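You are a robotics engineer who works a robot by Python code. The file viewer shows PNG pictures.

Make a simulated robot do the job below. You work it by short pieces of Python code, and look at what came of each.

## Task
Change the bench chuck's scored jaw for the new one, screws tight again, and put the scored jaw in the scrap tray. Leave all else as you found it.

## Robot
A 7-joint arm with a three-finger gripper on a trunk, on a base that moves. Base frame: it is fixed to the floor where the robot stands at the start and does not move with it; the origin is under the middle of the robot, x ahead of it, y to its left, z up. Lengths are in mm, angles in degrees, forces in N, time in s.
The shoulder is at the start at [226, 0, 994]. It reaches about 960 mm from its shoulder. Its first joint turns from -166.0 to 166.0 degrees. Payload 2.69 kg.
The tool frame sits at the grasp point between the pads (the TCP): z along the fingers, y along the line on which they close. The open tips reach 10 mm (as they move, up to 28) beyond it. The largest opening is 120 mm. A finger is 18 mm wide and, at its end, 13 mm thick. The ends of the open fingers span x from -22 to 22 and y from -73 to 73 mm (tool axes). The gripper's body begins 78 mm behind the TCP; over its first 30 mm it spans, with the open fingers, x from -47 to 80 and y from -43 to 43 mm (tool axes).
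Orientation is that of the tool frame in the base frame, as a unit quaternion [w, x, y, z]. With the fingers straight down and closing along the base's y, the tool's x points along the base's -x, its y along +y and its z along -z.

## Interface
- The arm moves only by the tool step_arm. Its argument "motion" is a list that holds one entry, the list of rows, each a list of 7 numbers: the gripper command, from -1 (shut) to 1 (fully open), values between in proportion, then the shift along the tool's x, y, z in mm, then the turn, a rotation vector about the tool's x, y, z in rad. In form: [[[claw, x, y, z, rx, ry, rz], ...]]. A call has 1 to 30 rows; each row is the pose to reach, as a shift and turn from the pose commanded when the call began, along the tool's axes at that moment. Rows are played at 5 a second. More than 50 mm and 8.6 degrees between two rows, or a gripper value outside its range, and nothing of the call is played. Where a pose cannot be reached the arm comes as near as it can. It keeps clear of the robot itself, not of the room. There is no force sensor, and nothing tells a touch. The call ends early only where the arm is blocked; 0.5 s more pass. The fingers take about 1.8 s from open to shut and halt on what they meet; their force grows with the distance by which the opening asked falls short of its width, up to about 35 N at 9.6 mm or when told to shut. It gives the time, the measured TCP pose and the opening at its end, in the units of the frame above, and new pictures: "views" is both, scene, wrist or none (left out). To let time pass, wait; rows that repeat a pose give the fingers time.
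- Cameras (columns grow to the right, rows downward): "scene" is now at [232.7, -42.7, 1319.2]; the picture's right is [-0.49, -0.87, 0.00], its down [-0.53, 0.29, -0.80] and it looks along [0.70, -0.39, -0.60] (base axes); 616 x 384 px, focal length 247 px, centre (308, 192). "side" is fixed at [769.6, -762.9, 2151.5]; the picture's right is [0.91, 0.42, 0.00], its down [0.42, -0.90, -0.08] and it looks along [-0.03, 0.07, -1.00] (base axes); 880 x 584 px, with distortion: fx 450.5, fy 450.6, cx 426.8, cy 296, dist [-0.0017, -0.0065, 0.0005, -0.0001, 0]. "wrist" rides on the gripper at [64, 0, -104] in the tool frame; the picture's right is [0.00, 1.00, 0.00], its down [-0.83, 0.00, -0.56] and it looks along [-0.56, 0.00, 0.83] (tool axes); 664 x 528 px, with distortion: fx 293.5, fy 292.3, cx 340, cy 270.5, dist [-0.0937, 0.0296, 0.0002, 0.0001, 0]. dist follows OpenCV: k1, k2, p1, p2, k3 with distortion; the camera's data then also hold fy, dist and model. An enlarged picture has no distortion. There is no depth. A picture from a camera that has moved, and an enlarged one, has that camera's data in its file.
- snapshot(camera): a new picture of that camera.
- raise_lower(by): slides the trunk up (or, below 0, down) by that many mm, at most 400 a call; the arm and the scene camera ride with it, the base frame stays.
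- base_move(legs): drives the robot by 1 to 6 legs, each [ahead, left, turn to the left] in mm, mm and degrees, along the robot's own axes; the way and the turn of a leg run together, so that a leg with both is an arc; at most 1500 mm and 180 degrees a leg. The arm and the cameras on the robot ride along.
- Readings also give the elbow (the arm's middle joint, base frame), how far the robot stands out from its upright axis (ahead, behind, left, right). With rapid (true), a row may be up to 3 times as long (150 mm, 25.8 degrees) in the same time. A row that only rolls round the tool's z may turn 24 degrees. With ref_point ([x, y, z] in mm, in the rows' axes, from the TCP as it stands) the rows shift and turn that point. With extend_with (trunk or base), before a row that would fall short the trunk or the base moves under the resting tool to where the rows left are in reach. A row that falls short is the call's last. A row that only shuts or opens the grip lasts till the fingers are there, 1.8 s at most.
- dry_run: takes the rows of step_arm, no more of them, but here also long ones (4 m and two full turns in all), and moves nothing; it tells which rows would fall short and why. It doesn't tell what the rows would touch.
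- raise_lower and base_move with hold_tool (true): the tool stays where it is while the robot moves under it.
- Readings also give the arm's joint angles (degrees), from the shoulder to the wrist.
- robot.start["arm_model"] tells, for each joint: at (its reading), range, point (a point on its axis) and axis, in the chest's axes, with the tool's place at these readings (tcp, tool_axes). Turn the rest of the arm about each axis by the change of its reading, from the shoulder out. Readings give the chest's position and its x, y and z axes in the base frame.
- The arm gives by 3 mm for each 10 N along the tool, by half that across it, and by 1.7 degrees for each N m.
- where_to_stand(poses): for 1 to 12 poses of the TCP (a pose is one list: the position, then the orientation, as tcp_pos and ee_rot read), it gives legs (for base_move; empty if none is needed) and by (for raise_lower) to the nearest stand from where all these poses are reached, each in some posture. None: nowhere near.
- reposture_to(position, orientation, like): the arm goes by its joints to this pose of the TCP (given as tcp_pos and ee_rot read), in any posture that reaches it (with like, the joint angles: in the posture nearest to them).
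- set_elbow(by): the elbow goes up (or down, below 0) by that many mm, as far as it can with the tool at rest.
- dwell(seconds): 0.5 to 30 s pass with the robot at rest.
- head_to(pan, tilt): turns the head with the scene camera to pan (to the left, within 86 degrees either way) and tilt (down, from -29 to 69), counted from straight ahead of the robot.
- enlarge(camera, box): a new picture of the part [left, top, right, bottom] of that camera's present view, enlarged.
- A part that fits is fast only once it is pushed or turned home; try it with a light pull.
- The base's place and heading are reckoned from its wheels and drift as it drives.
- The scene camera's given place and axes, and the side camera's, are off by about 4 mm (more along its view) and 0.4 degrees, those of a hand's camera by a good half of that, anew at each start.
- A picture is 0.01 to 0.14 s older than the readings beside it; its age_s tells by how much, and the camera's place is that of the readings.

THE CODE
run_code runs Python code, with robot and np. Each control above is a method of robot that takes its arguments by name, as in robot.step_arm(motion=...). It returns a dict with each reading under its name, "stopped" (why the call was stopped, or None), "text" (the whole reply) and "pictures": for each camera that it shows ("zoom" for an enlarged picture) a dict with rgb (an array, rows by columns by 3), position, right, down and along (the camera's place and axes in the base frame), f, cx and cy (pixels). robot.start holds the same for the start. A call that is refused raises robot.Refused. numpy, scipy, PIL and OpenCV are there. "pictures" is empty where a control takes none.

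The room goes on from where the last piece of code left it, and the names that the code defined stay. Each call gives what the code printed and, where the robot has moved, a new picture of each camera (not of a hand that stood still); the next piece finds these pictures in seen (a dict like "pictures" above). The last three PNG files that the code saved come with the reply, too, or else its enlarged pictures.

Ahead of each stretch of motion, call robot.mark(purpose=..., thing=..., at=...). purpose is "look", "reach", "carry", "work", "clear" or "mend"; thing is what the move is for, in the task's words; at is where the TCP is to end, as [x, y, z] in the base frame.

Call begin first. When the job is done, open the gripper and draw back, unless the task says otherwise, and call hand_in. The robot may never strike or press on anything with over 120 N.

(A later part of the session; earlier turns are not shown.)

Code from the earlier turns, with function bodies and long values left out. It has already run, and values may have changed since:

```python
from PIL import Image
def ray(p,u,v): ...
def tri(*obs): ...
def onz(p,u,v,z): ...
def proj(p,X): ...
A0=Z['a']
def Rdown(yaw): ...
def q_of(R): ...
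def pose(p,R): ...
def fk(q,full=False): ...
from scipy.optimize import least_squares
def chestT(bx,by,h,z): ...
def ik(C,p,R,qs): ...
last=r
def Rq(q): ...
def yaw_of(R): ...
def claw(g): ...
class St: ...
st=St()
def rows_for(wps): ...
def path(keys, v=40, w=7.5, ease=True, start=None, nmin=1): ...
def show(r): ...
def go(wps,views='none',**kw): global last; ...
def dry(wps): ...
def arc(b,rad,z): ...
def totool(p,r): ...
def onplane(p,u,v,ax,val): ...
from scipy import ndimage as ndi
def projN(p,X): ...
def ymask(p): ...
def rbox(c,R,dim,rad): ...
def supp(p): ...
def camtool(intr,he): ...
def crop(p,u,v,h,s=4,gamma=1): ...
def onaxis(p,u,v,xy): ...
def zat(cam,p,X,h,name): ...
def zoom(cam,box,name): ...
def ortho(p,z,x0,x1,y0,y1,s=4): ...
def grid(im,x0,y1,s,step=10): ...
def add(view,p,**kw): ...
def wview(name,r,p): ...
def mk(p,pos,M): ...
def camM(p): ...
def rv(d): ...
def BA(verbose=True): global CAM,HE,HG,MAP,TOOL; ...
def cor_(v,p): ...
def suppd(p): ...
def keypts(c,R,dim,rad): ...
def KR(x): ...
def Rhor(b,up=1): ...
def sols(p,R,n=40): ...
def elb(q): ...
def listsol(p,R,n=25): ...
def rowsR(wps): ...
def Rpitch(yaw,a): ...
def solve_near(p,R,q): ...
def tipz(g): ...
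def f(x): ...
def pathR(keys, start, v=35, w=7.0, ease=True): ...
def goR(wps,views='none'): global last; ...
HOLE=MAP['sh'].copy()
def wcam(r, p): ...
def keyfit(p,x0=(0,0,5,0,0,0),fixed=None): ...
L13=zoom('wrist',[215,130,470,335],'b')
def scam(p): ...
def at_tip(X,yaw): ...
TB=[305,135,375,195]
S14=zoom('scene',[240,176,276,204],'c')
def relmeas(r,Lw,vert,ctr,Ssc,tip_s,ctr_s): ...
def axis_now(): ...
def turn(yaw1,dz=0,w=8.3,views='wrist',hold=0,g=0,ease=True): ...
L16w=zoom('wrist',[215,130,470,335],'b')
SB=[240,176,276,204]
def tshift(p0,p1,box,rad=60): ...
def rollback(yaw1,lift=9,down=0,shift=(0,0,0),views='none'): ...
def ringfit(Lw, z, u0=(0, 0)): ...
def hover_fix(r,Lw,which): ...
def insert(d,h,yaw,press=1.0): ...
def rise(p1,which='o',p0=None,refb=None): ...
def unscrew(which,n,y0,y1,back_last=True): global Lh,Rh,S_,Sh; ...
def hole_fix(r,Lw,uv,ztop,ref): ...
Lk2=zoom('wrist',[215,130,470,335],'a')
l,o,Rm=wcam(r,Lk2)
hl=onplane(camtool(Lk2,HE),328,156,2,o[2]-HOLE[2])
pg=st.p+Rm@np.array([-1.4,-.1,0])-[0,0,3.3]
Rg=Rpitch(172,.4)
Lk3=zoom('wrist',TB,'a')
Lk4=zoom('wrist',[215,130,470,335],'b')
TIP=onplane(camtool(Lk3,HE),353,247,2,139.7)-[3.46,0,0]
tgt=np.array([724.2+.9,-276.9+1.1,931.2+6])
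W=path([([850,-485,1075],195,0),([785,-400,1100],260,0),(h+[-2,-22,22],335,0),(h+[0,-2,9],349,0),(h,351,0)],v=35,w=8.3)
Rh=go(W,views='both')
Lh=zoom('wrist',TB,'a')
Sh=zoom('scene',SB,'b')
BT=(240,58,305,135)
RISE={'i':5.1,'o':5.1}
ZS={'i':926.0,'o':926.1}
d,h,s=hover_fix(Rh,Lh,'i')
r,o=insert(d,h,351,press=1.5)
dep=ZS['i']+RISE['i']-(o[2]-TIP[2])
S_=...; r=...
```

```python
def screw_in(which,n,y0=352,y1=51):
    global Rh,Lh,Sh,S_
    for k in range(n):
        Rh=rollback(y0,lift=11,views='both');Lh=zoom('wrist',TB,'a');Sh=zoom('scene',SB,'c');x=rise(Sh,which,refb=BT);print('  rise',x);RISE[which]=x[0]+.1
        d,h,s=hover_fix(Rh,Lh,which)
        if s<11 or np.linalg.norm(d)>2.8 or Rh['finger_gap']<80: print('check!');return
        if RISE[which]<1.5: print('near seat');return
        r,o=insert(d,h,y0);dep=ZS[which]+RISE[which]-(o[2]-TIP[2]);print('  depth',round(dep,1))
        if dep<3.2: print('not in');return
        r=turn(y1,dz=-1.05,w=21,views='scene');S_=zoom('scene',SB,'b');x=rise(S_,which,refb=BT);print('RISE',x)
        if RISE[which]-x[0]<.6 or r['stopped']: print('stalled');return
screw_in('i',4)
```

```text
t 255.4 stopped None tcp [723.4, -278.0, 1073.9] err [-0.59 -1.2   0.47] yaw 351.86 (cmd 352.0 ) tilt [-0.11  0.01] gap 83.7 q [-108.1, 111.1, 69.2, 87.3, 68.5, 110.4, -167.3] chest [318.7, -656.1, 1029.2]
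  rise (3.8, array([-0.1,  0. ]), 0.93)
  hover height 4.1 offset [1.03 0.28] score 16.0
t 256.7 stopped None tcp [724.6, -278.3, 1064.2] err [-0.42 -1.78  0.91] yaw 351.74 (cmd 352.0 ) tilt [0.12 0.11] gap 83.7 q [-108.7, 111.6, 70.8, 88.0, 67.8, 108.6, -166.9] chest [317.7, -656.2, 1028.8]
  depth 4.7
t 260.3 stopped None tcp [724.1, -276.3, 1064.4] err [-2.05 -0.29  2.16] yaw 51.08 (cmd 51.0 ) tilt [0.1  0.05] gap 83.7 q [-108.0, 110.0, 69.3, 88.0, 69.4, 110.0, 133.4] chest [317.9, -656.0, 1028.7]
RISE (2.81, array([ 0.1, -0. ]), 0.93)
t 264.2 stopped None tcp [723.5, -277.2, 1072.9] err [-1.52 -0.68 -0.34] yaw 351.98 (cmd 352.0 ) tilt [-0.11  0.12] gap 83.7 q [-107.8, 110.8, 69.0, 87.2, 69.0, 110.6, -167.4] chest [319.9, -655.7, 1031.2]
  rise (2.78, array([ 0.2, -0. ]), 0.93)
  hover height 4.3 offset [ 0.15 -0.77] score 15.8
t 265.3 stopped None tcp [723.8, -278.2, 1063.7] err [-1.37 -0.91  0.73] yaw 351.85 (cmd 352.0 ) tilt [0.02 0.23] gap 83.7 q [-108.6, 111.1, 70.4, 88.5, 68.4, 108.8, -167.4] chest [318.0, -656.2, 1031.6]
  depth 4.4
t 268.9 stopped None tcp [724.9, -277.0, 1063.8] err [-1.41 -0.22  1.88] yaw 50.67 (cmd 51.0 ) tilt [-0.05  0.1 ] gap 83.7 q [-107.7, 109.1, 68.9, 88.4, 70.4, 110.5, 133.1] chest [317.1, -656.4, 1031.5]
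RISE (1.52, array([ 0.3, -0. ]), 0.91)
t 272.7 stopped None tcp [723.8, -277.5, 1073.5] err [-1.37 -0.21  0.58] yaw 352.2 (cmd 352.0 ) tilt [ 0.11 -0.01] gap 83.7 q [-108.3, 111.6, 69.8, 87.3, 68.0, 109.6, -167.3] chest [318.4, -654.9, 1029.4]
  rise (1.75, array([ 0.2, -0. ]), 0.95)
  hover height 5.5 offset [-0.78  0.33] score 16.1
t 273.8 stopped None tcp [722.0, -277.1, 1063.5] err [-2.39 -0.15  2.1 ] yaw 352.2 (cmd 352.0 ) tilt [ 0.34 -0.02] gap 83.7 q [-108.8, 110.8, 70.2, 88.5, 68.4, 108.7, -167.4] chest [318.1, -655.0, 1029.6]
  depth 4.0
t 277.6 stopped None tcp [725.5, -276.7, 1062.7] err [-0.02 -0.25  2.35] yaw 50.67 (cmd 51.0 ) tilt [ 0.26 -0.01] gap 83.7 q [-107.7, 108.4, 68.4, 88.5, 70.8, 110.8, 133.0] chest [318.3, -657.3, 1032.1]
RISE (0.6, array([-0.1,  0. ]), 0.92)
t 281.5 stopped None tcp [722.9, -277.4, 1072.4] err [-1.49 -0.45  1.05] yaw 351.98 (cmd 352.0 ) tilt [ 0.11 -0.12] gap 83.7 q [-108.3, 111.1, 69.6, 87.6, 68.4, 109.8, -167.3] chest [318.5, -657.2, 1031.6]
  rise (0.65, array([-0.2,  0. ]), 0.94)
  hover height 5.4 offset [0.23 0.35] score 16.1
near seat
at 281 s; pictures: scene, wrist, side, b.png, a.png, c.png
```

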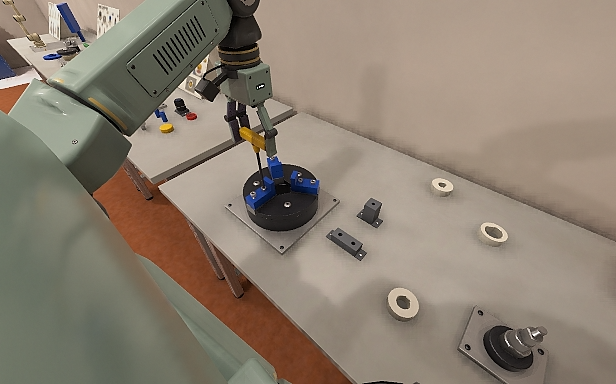

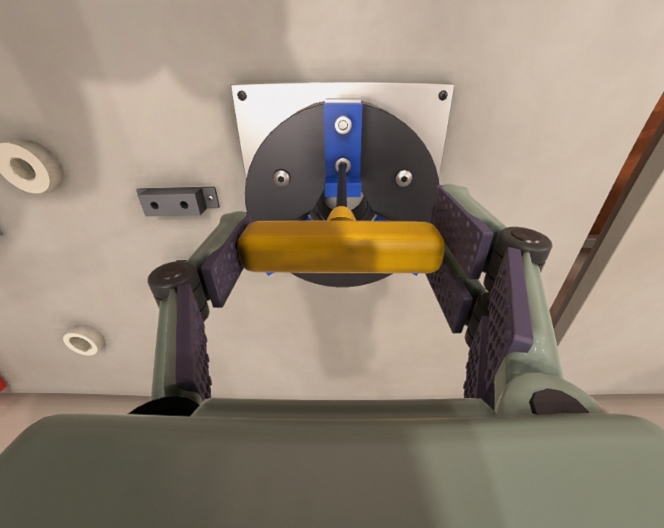

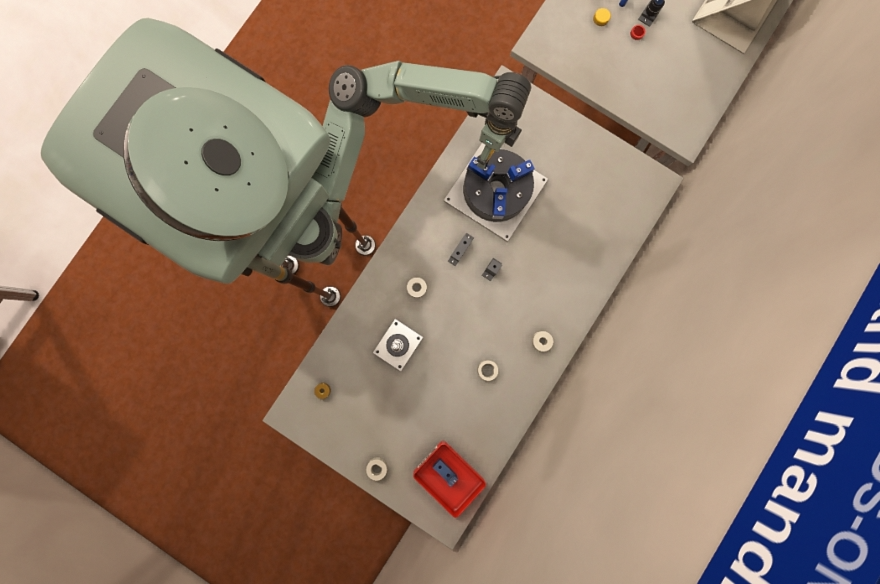

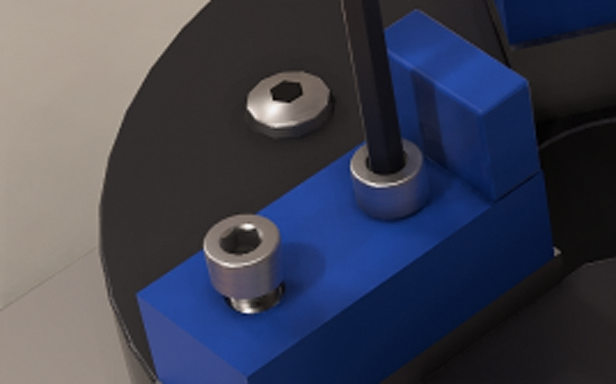

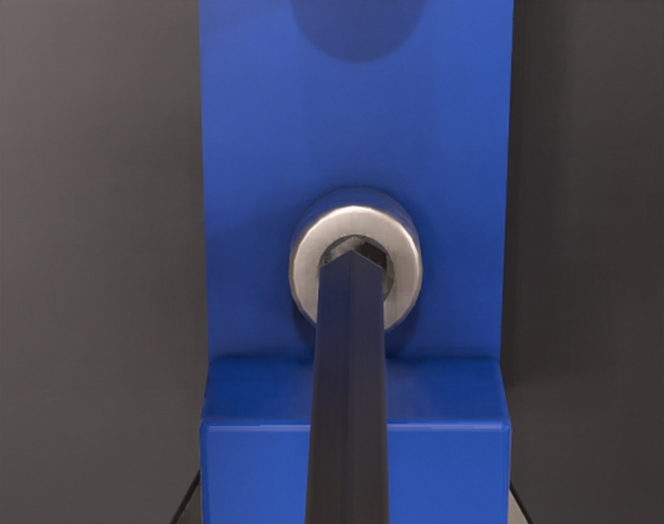

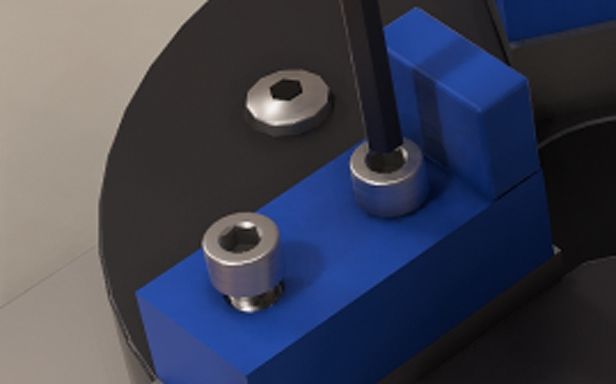

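```python
HB=[215,130,470,335]
def slip():
    p=robot.enlarge(camera='wrist',box=HB)['pictures']['zoom'];m=ymask(p);us=np.arange(130,530,4)
    vs=np.array([np.nonzero(m[:,u])[0].max() for u in us]);ct=camtool(p,HE);P=np.array([onplane(ct,u,v,2,-3.) for u,v in zip(us,vs)])
    k,c=np.polyfit(P[:,1],P[:,0],1);return round(float(np.degrees(np.arctan(k))),2),round(float(c),2)
def lag(r): return (yaw_of(Rq(r['ee_rot']))-st.yaw+180)%360-180
def quiet(f,*a,**k):
    import io,contextlib
    with contextlib.redirect_stdout(io.StringIO()): return f(*a,**k)
def nudge(dy):
    A=axis_now();n=max(1,int(np.ceil(abs(dy)/7)));y0=st.yaw
    r=quiet(go,[(at_tip(A+[0,0,dy*(i+1)/n/360*1.25],y0+dy*(i+1)/n),y0+dy*(i+1)/n,0) for i in range(n)]);s=slip()
    print('cmd',round(st.yaw,1),'lag',round(lag(r),2),'slip',s,'gap',r['finger_gap'],'z',r['tcp_pos'][2],'stopped',r['stopped']);return r,lag(r),s
print(slip())
d,h,s=quiet(hover_fix,Rh,Lh,'i')
r,o=insert(d,h,352,press=1.5);dep=ZS['i']+RISE['i']-(o[2]-TIP[2]);print('depth',dep);assert dep>3.2
r=turn(185,dz=-.58,w=20);print(lag(r),slip());s0=slip()
for k in range(10):
    r,lg,s=nudge(-12)
    if lg>.6 or abs(s[0]-s0[0])>.6 or r['stopped']: break
S_=zoom('scene',SB,'b');print(rise(S_,'i',refb=BT));L_=zoom('wrist',HB,'a')
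```

```text
(-0.35, -6.73)
t 282.7 stopped None tcp [724.7, -278.4, 1062.1] err [ 0.08 -1.8   2.68] yaw 351.98 (cmd 352.0 ) tilt [ 0.11 -0.01] gap 83.7 q [-109.0, 111.3, 71.0, 88.7, 68.0, 108.1, -167.1] chest [318.0, -656.2, 1031.3]
depth 4.129157053729159
t 285.1 stopped None tcp [724.0, -275.2, 1062.2] err [-0.58 -1.1   3.36] yaw 185.04 (cmd 185.0 ) tilt [0.11 0.12] gap 83.7 q [-107.9, 108.9, 68.8, 88.4, 70.6, 110.5, -0.9] chest [318.0, -656.2, 1030.8]
0.04393005108511261 (0.18, -6.94)
cmd 173.0 lag 0.12 slip (0.16, -7.0) gap 83.7 z 1062.3 stopped None
cmd 161.0 lag -0.0 slip (0.23, -7.08) gap 83.7 z 1062.3 stopped None
cmd 149.0 lag 0.26 slip (-0.54, -7.07) gap 83.7 z 1062.2 stopped None
(0.09, array([ 0.1, -0. ]), 0.91)
at 287 s; pictures: scene, wrist, side, b.png, a.png
```

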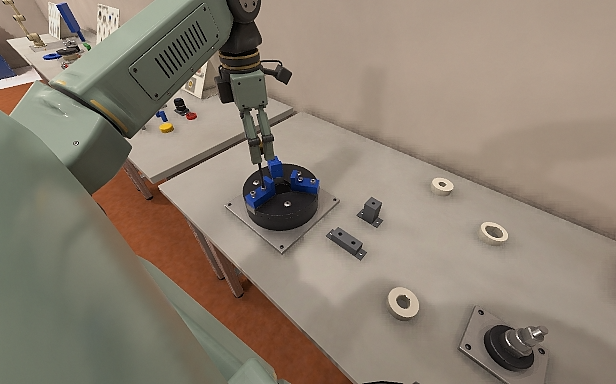

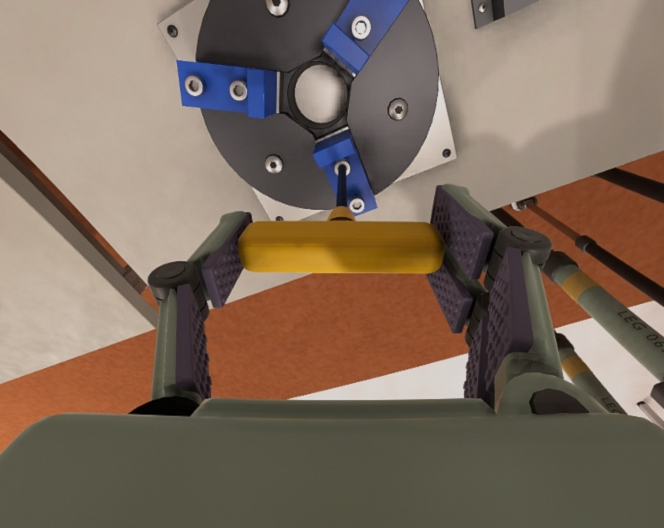

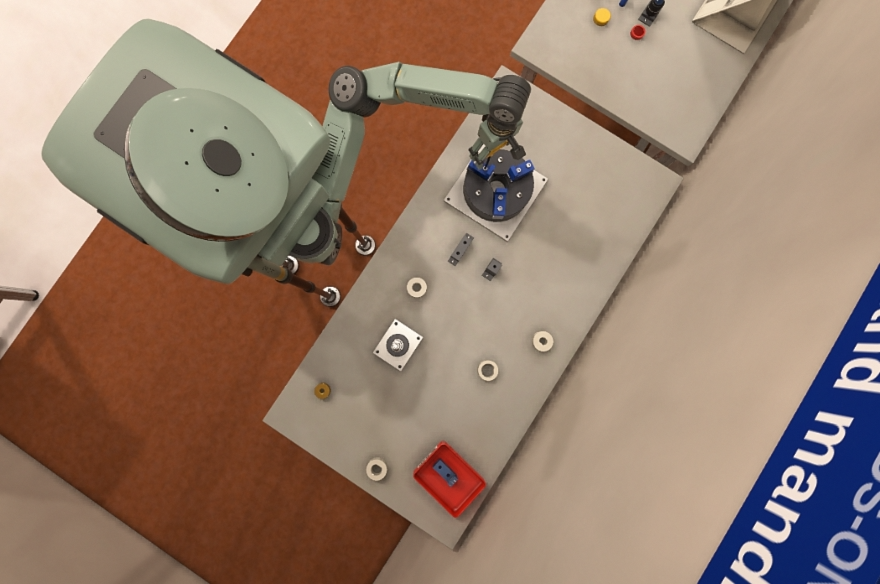

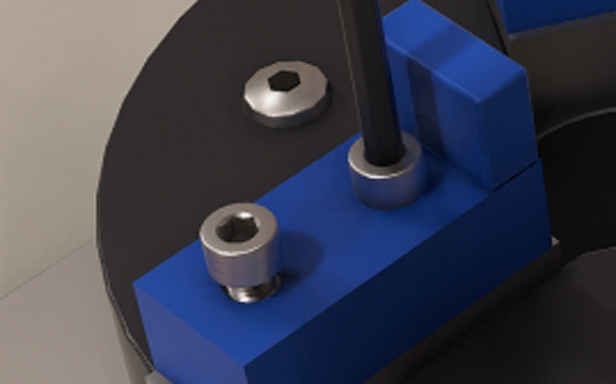

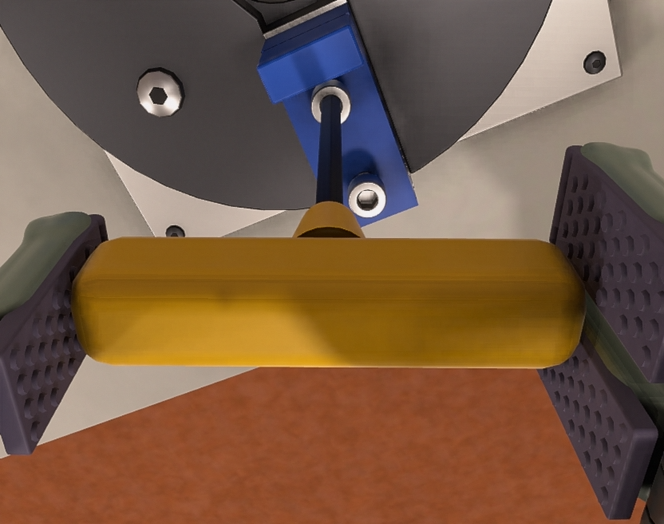

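```python
def slip(p=None):
    p=p or robot.enlarge(camera='wrist',box=HB)['pictures']['zoom'];im=p['rgb'].astype(float);y=(im[...,0]-im[...,2])/(im.sum(2)+1)
    y=ndi.gaussian_filter(y,(0.8,2));us=np.r_[135:275:5,385:525:5];vs=[]
    for u in us:
        g=np.diff(y[205:275,u]);j=int(np.clip(np.argmax(g),1,len(g)-2));vs.append(205.5+j+.5*(g[j-1]-g[j+1])/(g[j-1]-2*g[j]+g[j+1]-1e-9))
    ct=camtool(p,HE);P=np.array([onplane(ct,u,v,2,14.) for u,v in zip(us,vs)])
    s=least_squares(lambda x:x[0]*P[:,1]+x[1]-P[:,0],[0,8],loss='cauchy',f_scale=.1);return round(float(np.degrees(np.arctan(s.x[0]))),2),round(float(s.x[1]),2)
print(slip(Lk4),slip(L_),slip(L13),slip(L16w));s0=slip(Lk4)
for k in range(10):
    r,lg,s=nudge(-9)
    if lg>.8 or abs(s[0]-s0[0])>.8 or r['stopped']: break
S_=zoom('scene',SB,'b');print(rise(S_,'i',refb=BT));L_=zoom('wrist',HB,'a')
```

```text
(-0.09, 8.31) (-0.13, 8.43) (-0.05, 8.83) (-0.03, 8.84)
cmd 140.0 lag 0.12 slip (-0.16, 8.43) gap 83.7 z 1062.4 stopped None
cmd 131.0 lag 0.43 slip (-0.18, 8.42) gap 83.7 z 1062.4 stopped None
cmd 122.0 lag 0.1 slip (-0.14, 8.38) gap 83.7 z 1062.3 stopped None
cmd 113.0 lag 0.41 slip (-0.15, 8.38) gap 83.7 z 1062.3 stopped None
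cmd 104.0 lag 0.38 slip (-0.15, 8.38) gap 83.7 z 1061.2 stopped None
cmd 95.0 lag 0.84 slip (-0.17, 8.39) gap 83.7 z 1061.2 stopped None
(-0.04, array([ 0.3, -0.1]), 0.94)
at 292 s; pictures: scene, wrist, side, b.png, a.png
```

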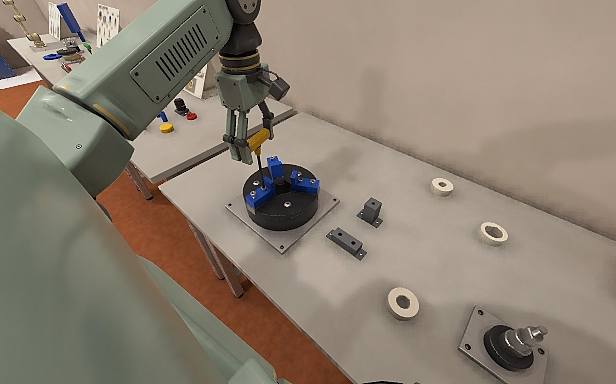

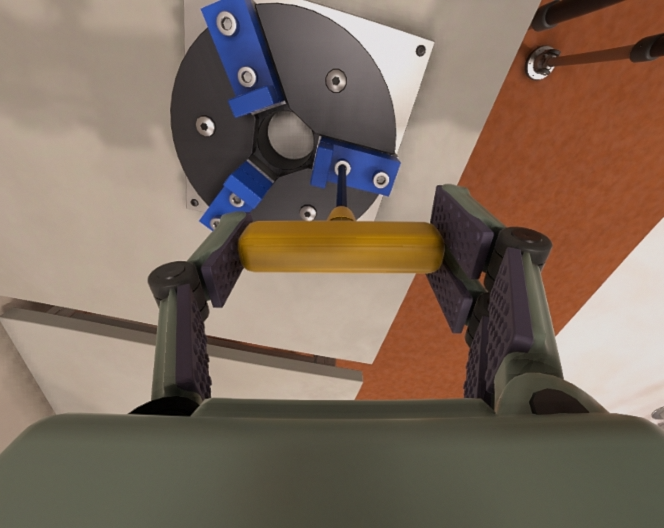

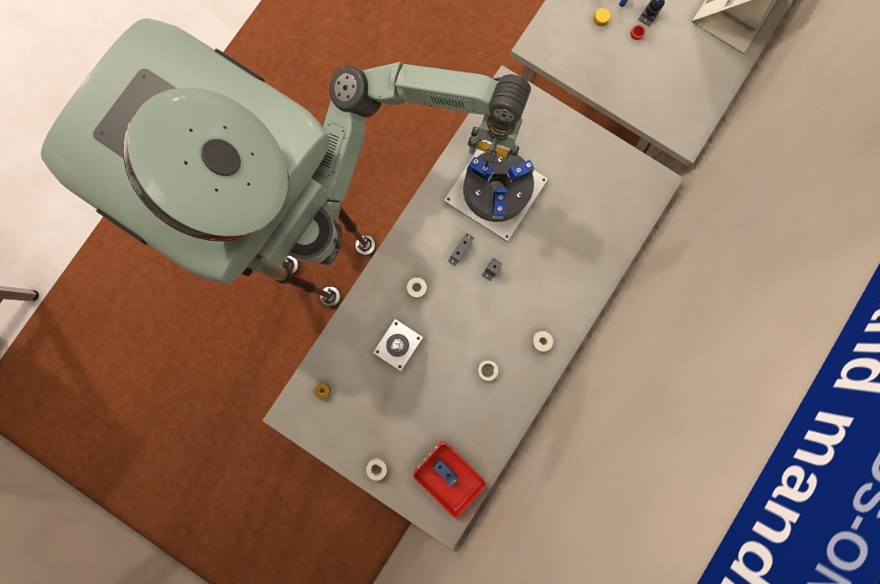

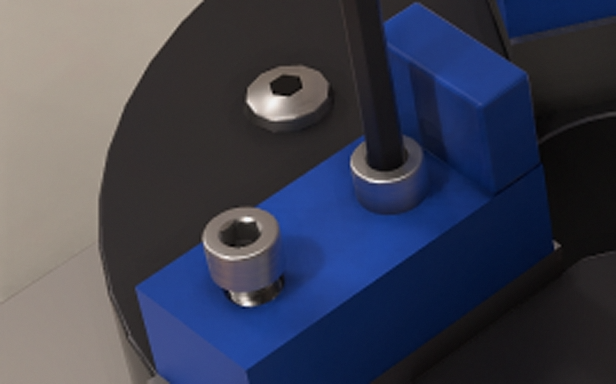

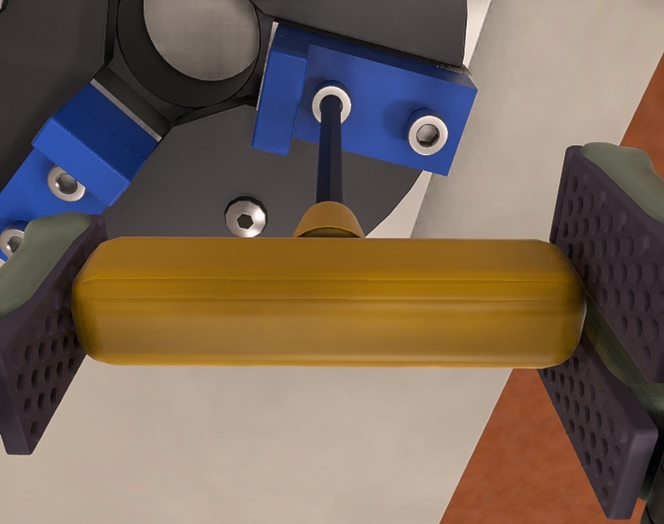

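```python
for k in range(10):
    r,lg,s=nudge(-4 if lg<1.6 else -2)
    if lg>2.8 or abs(s[0]-s0[0])>.8 or r['stopped']: break
S_=zoom('scene',SB,'b');print(rise(S_,'i',refb=BT));L_=zoom('wrist',HB,'a');print(r['text'])
```

```text
cmd 91.0 lag 1.11 slip (-0.14, 8.38) gap 83.7 z 1061.2 stopped None
cmd 87.0 lag 1.06 slip (-0.12, 8.38) gap 83.7 z 1061.2 stopped None
cmd 83.0 lag 1.0 slip (-0.11, 8.37) gap 83.7 z 1061.2 stopped None
cmd 79.0 lag 1.35 slip (-0.13, 8.39) gap 83.7 z 1061.6 stopped None
cmd 75.0 lag 1.51 slip (-0.11, 8.37) gap 83.7 z 1061.6 stopped None
cmd 71.0 lag 1.75 slip (-0.41, 8.48) gap 83.7 z 1061.6 stopped None
cmd 69.0 lag 1.46 slip (-0.46, 8.5) gap 83.7 z 1061.6 stopped None
cmd 65.0 lag 1.84 slip (-0.51, 8.5) gap 83.7 z 1061.6 stopped None
cmd 63.0 lag 2.0 slip (-0.51, 8.5) gap 83.7 z 1061.6 stopped None
cmd 61.0 lag 2.09 slip (-0.48, 8.51) gap 83.7 z 1061.6 stopped None
(-0.18, array([ 0.3, -0.1]), 0.89)
time_s: 297.4
tcp_pos: [724.2, -276.9, 1061.6]
ee_rot: [0.002, -0.523, 0.852, -0.004]
finger_gap: 83.7
joint angles: [-108.3, 109.8, 69.8, 88.1, 69.3, 109.4, 121.5]
elbow: [392.8, -334.7, 1165.3]
joints allow a turn about the tool's z of: [50.0, -20.0]
trunk travel left (down, up): [-607.0, 6.0]
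robot x, y, heading: [194.1, -637.4, -8.4]
stands out: [533.0, 306.0, 485.0, 306.0]
chest position: [318.3, -655.7, 1031.0]
chest axes: [[0.9895, -0.1447, 0.0005], [0.1447, 0.9895, 0.0003], [-0.0006, -0.0002, 1.0]]
head pan, tilt: [42.0, 43.9]
at 297 s; pictures: scene, wrist, side, b.png, a.png
```

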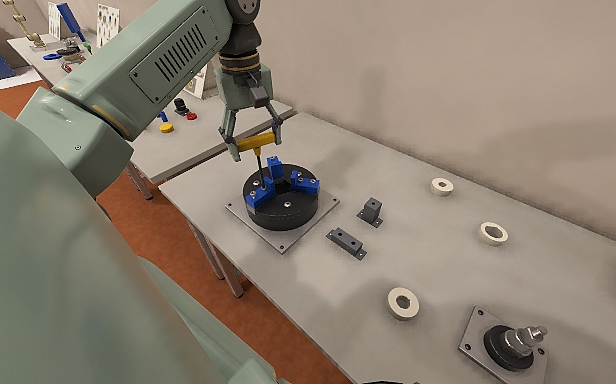

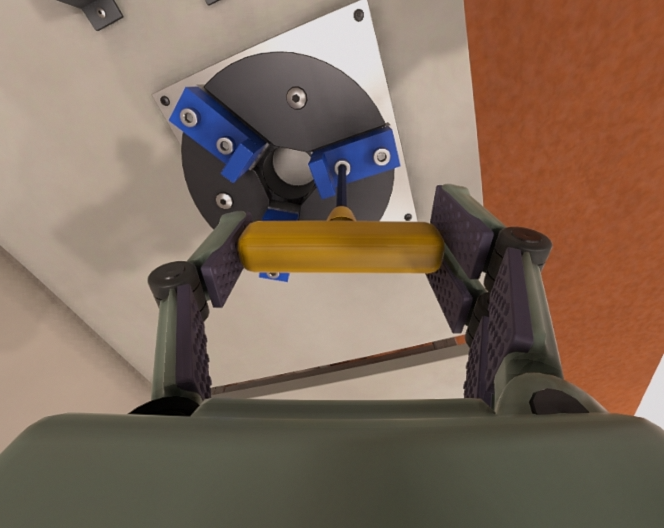

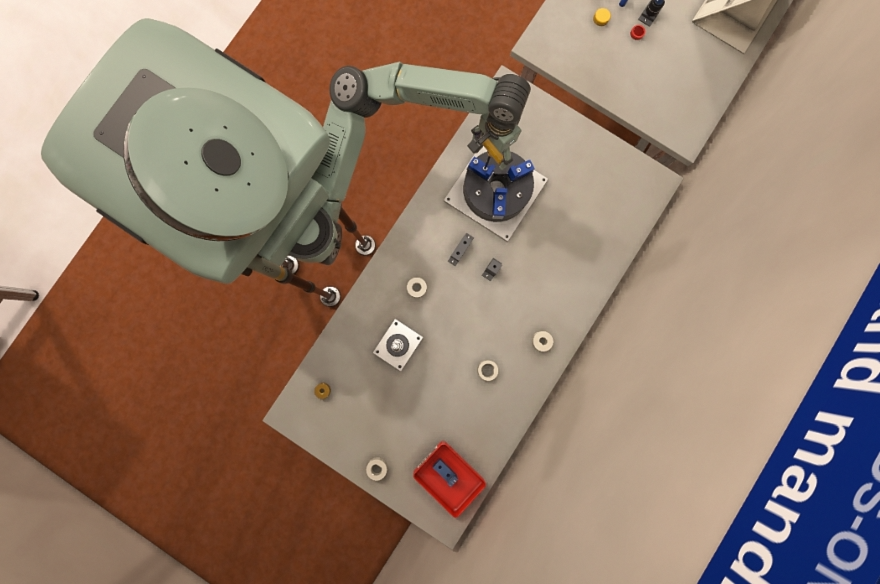

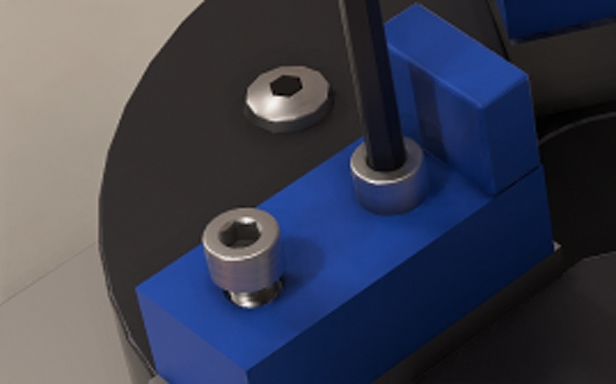

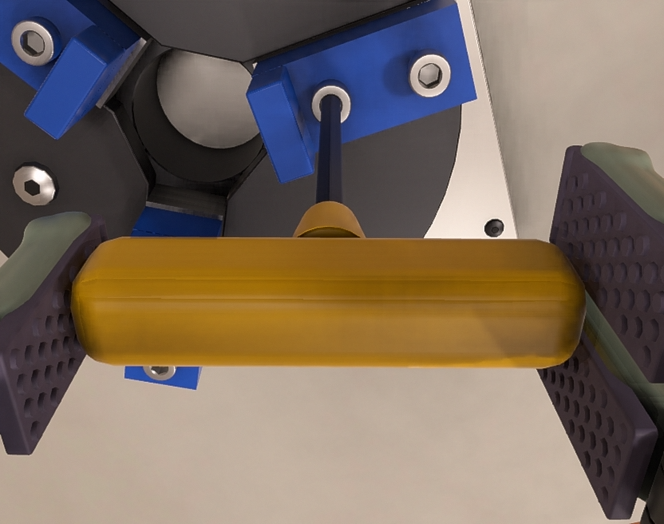

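```python
for k in range(3):
    r,lg,s=nudge(-4)
    if lg>3.2 or abs(s[0]-s0[0])>1.5 or r['stopped']: break
S_=zoom('scene',SB,'b');print(rise(S_,'i',refb=BT));L_=zoom('wrist',HB,'a')
```

```text
cmd 57.0 lag 2.08 slip (-0.48, 8.51) gap 83.7 z 1061.6 stopped None
cmd 53.0 lag 2.38 slip (-0.49, 8.51) gap 83.7 z 1061.6 stopped None
cmd 49.0 lag 2.18 slip (-0.11, 8.35) gap 83.7 z 1061.6 stopped None
(-0.11, array([ 0.3, -0.1]), 0.94)
at 299 s; pictures: scene, wrist, side, b.png, a.png
```

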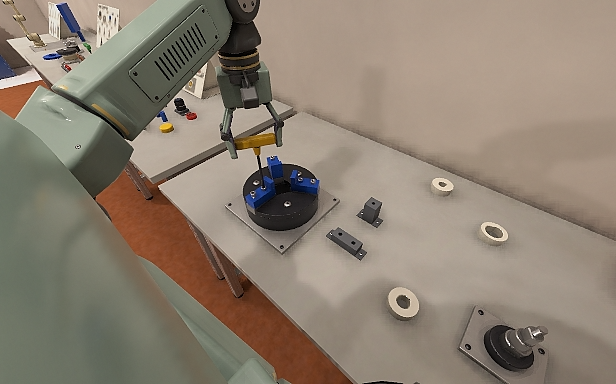

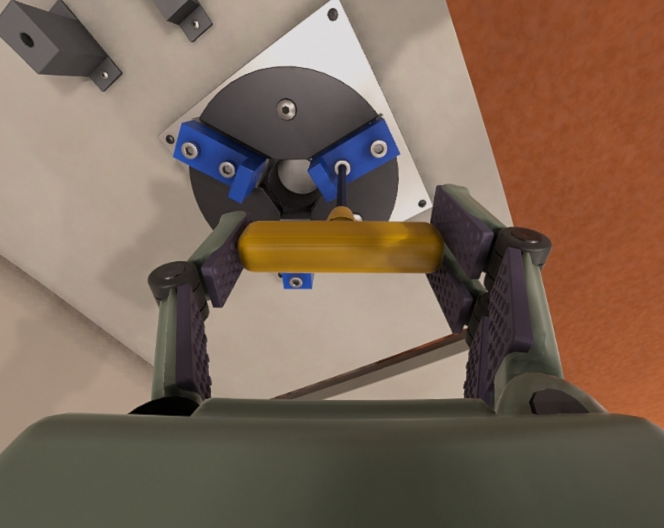

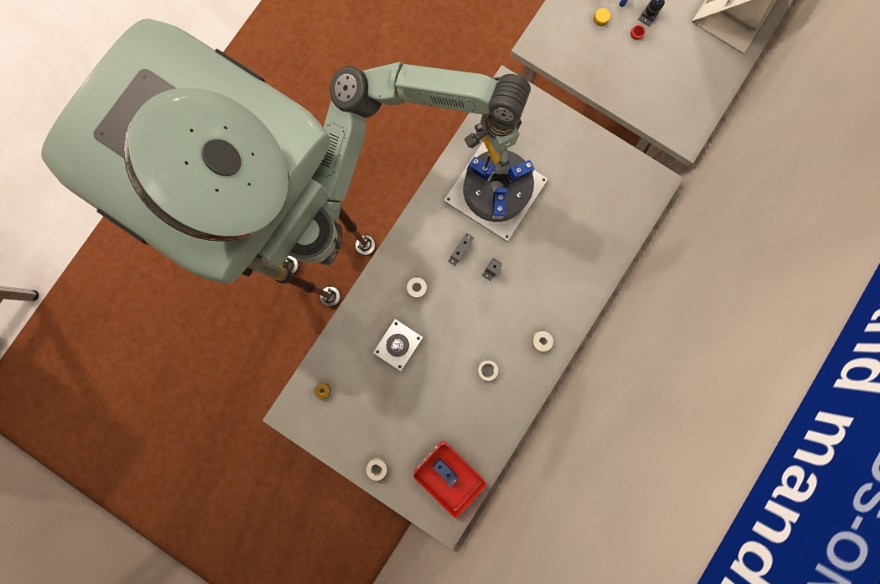

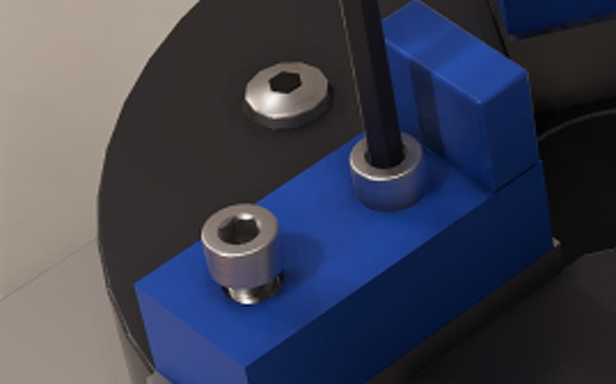

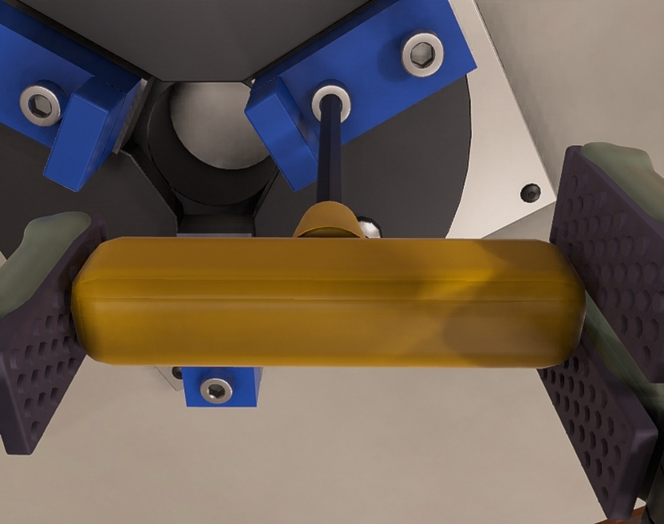

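```python
for k in range(3):
    r,lg,s=nudge(-3)
    if lg>3.2 or abs(s[0]-s0[0])>1.5 or r['stopped']: break
S_=zoom('scene',SB,'b');print(rise(S_,'i',refb=BT))
```

```text
cmd 46.0 lag 2.77 slip (-0.07, 8.34) gap 83.7 z 1061.6 stopped None
cmd 43.0 lag 2.43 slip (-0.03, 8.33) gap 83.7 z 1061.6 stopped None
cmd 40.0 lag 2.56 slip (0.03, 8.31) gap 83.7 z 1061.6 stopped None
(-0.13, array([ 0.5, -0.1]), 0.94)
at 300 s; pictures: scene, wrist, side, b.png
```

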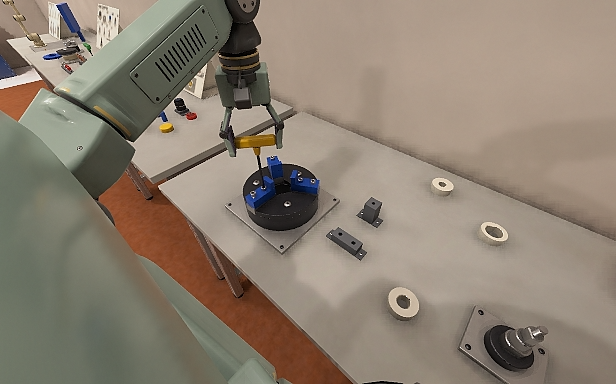

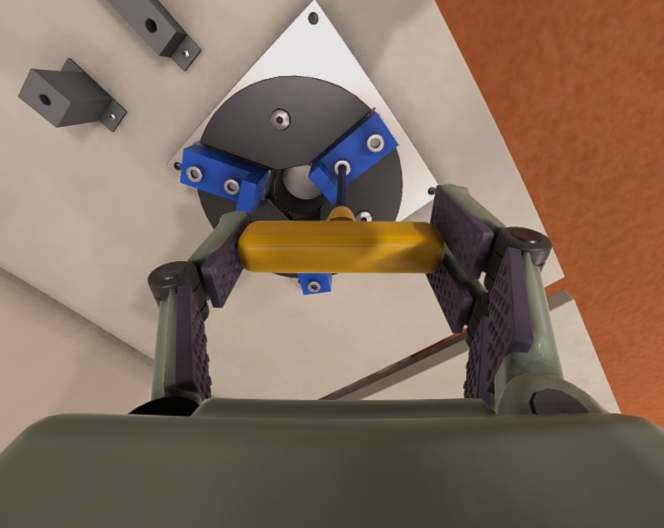

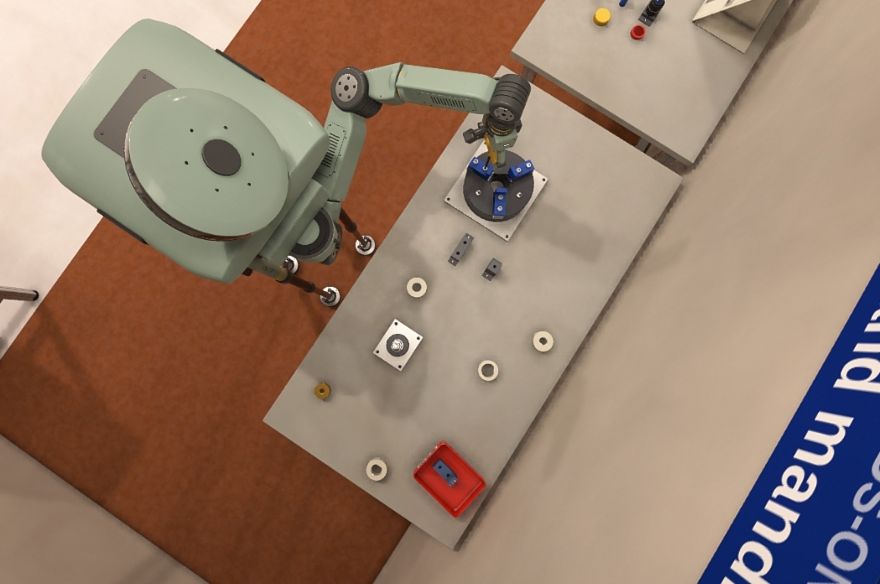

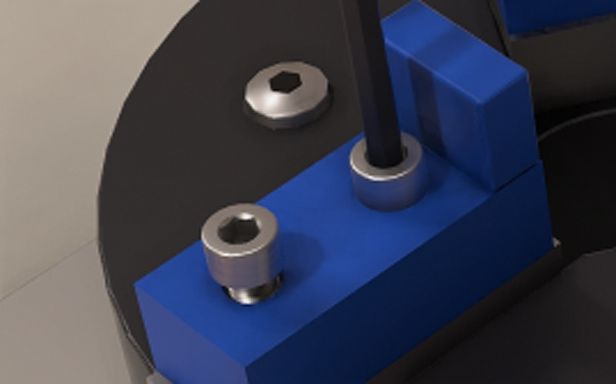

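```python
A=axis_now();print(A)
robot.mark(purpose='work',thing='outer screw',at=[692.5,-273,1061])
tgt=np.array([692.5+.7,-272.4+1.1,931.1+5.5])
W=[(at_tip(A+[0,0,.5],43),43,0)]+[(at_tip(A+[0,0,d],43),43,0) for d in (5,12)]
# roll while clear of the socket, then cross over to the outer screw
ys=np.r_[54,np.linspace(76,290,11)]
W+=[(at_tip(A+[0,0,12+min(i+1,6)],y),y,0) for i,y in enumerate(ys)]
B=A+[0,0,18];n=8;t=np.cumsum([.6,1,1,1,1,1,1,.5]);t/=t[-1]
W+=[(at_tip(B*(1-a)+tgt*a,290+62*a),290+62*a,0) for a in t]
try: Rh=go(W,views='both')
except robot.Refused as e: print(e)
Lh=zoom('wrist',TB,'a');Sh=zoom('scene',SB,'b');Lw_=zoom('wrist',[290,140,390,225],'c');print(rise(Sh,'i',refb=BT),rise(Sh,'o',refb=BT))
```

```text
[ 724.74 -275.35  918.64]
row 17 steps farther than a row can; nothing moved
(-0.13, array([ 0.5, -0.1]), 0.94) (5.02, array([ 0.2, -0. ]), 0.95)
at 300 s; pictures: scene, wrist, side, a.png, b.png, c.png
```

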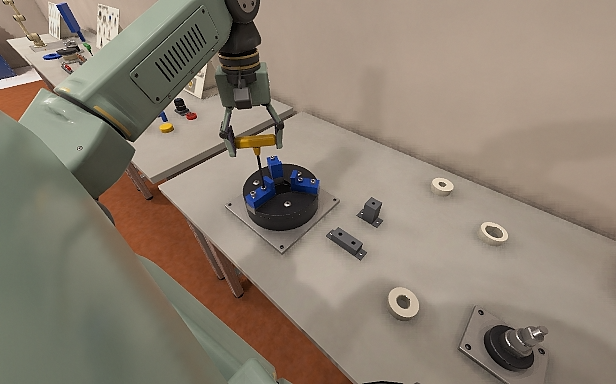

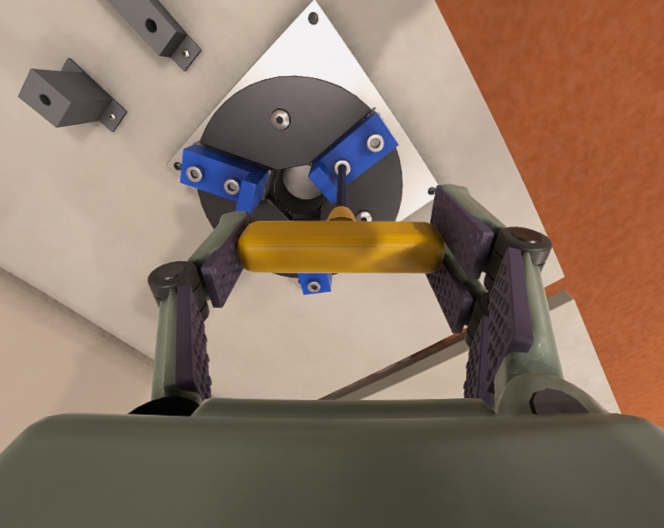

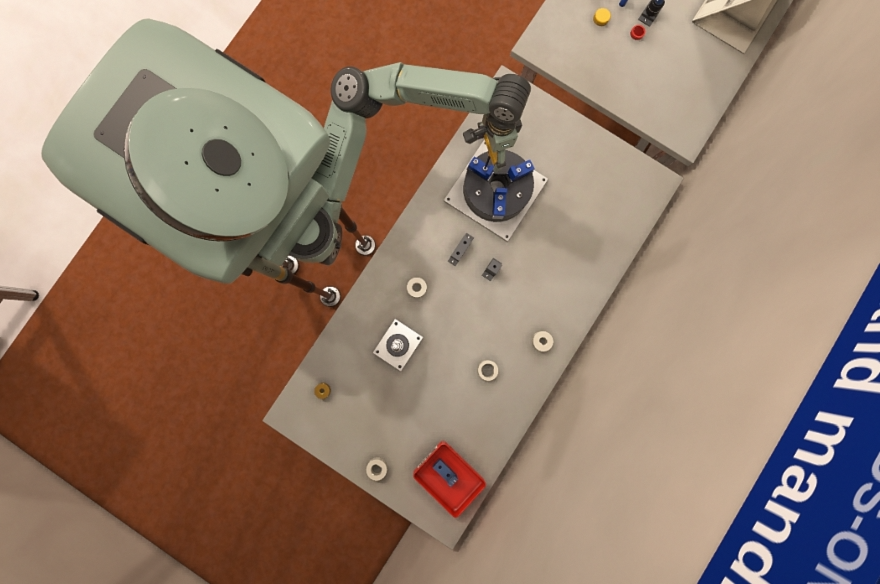

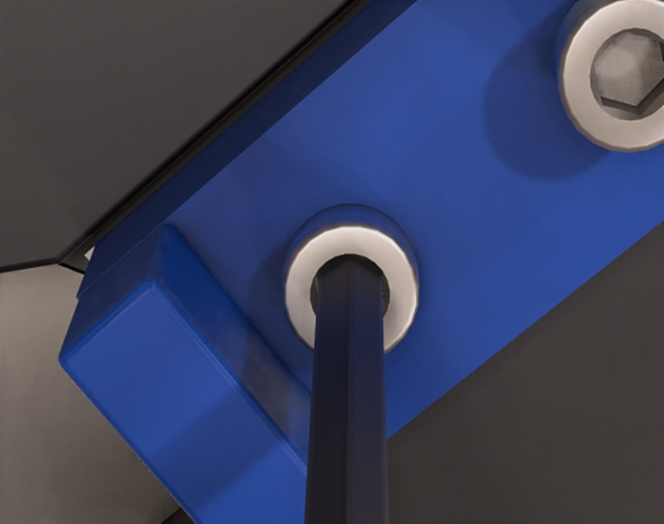

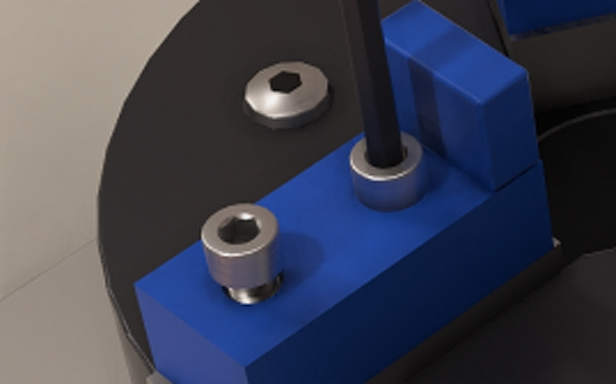

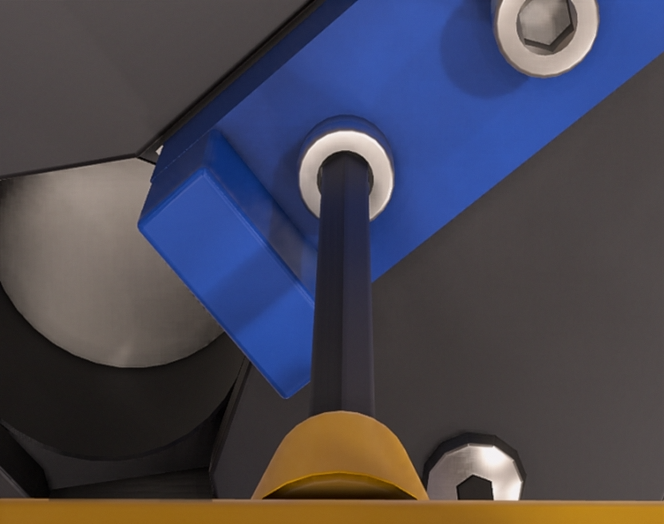

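```python
Lo=zoom('wrist',[350,120,402,165],'c');l,o,Rm=wcam(last,Lo)
im=ortho(l,929.5,684,701,-281,-264,36);Image.fromarray((255*(im/255.)**.7).astype(np.uint8)).save('c.png')
n=9;t=np.cumsum([.6,1,1,1,1,1,1,1,.5]);t/=t[-1]
W=[(at_tip(A+[0,0,.5],43),43,0)]+[(at_tip(A+[0,0,d],43),43,0) for d in (5,12)]
W+=[(at_tip(A+[0,0,12+min(i+1,7)],y),y,0) for i,y in enumerate(ys)];B=A+[0,0,19]
W+=[(at_tip(B*(1-a)+tgt*a,290+62*a),290+62*a,0) for a in t]
Rh=go(W,views='both')
Lh=zoom('wrist',TB,'a');Sh=zoom('scene',SB,'b');print(rise(Sh,'i',refb=BT),rise(Sh,'o',refb=BT))
```

```text
t 305.7 stopped None tcp [693.5, -274.0, 1077.8] err [ 0.42 -1.44  1.5 ] yaw 352.2 (cmd 352.0 ) tilt [-0.01 -0.11] gap 83.7 q [-112.7, 110.9, 67.5, 89.8, 67.5, 111.0, -166.1] chest [319.6, -655.0, 1029.3]
(-0.03, array([-0.,  0.]), 0.96) (4.93, array([-0.2,  0. ]), 0.95)
at 306 s; pictures: scene, wrist, side, c.png, a.png, b.png
```

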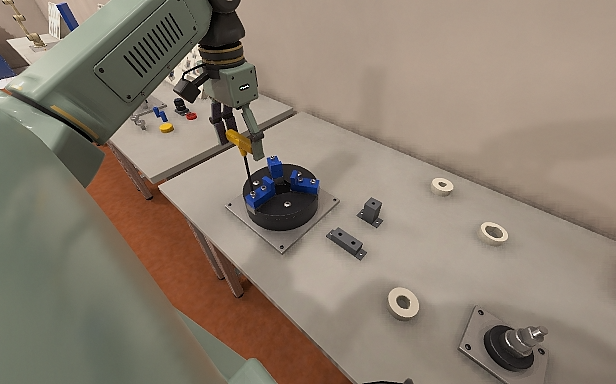

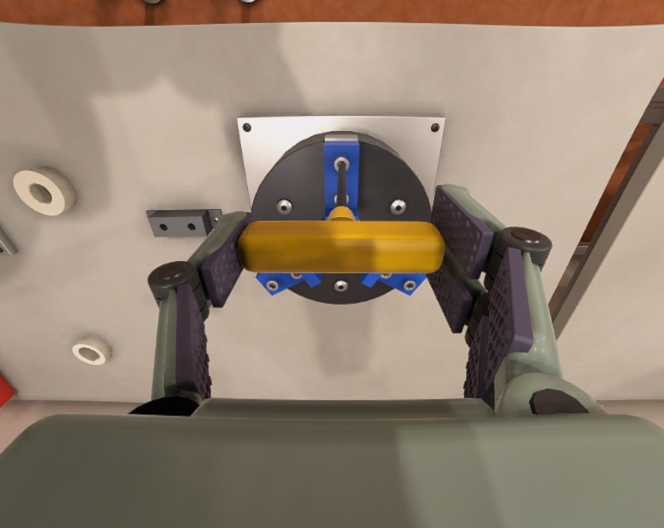

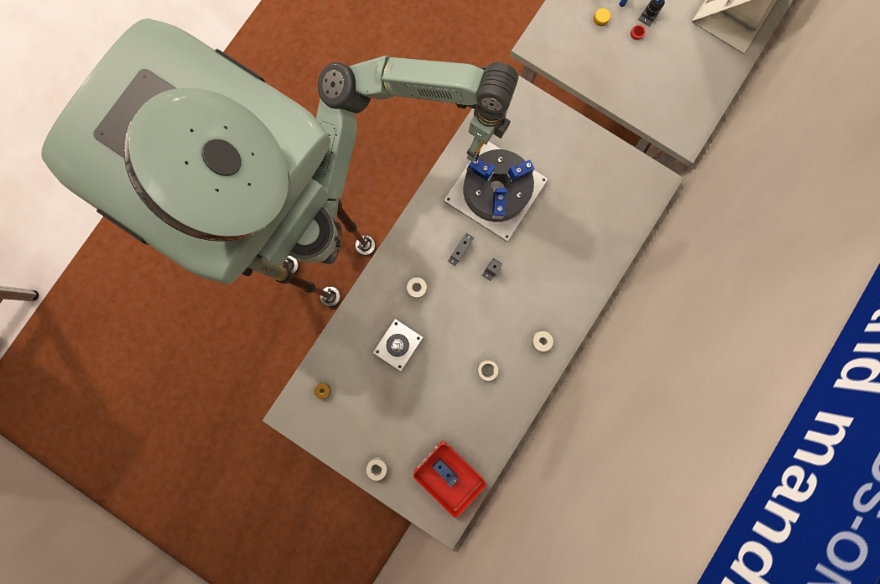

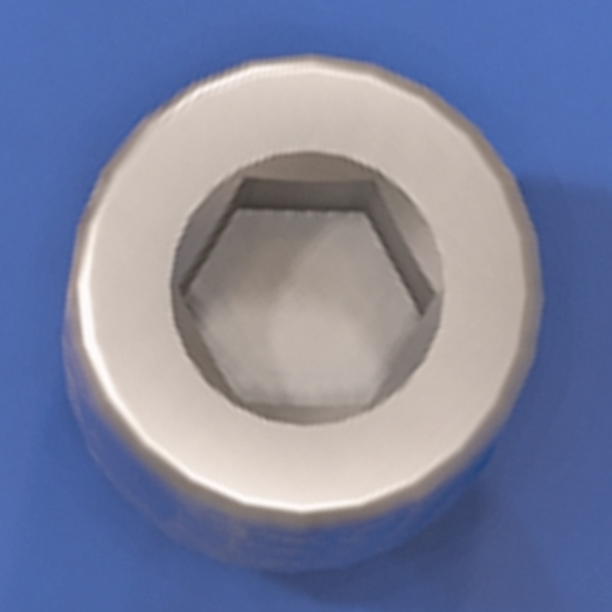

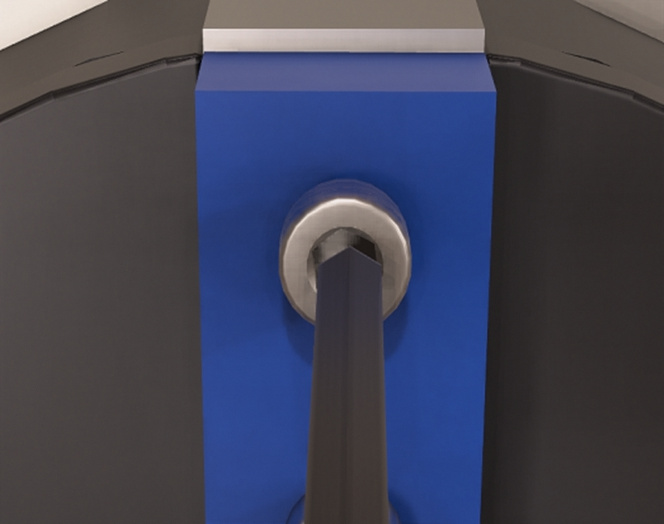

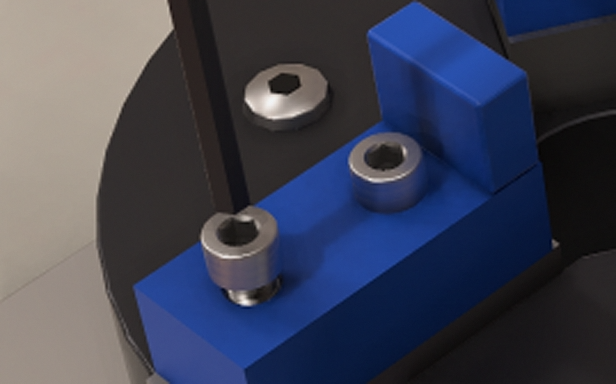

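```python
Dz=zoom('side',[470,152,500,177],'a');Sz=zoom('scene',[254,180,272,194],'b')
i1=ortho(cor_('sd',Dz),925,714,734,-287,-267,25);i0=ortho(cor_('sd',A0),925,714,734,-287,-267,25)
j1=ortho(scam(Sz),925.5,714,734,-287,-267,25);j0=ortho(scam(S14),925.5,714,734,-287,-267,25)
g=lambda im:(255*(im/255.)**.6).astype(np.uint8)
Image.fromarray(np.vstack([np.hstack([g(i0),g(i1)]),np.hstack([g(j0),g(j1)])])).save('c.png')
```

```text
at 306 s; pictures: a.png, b.png, c.png
```

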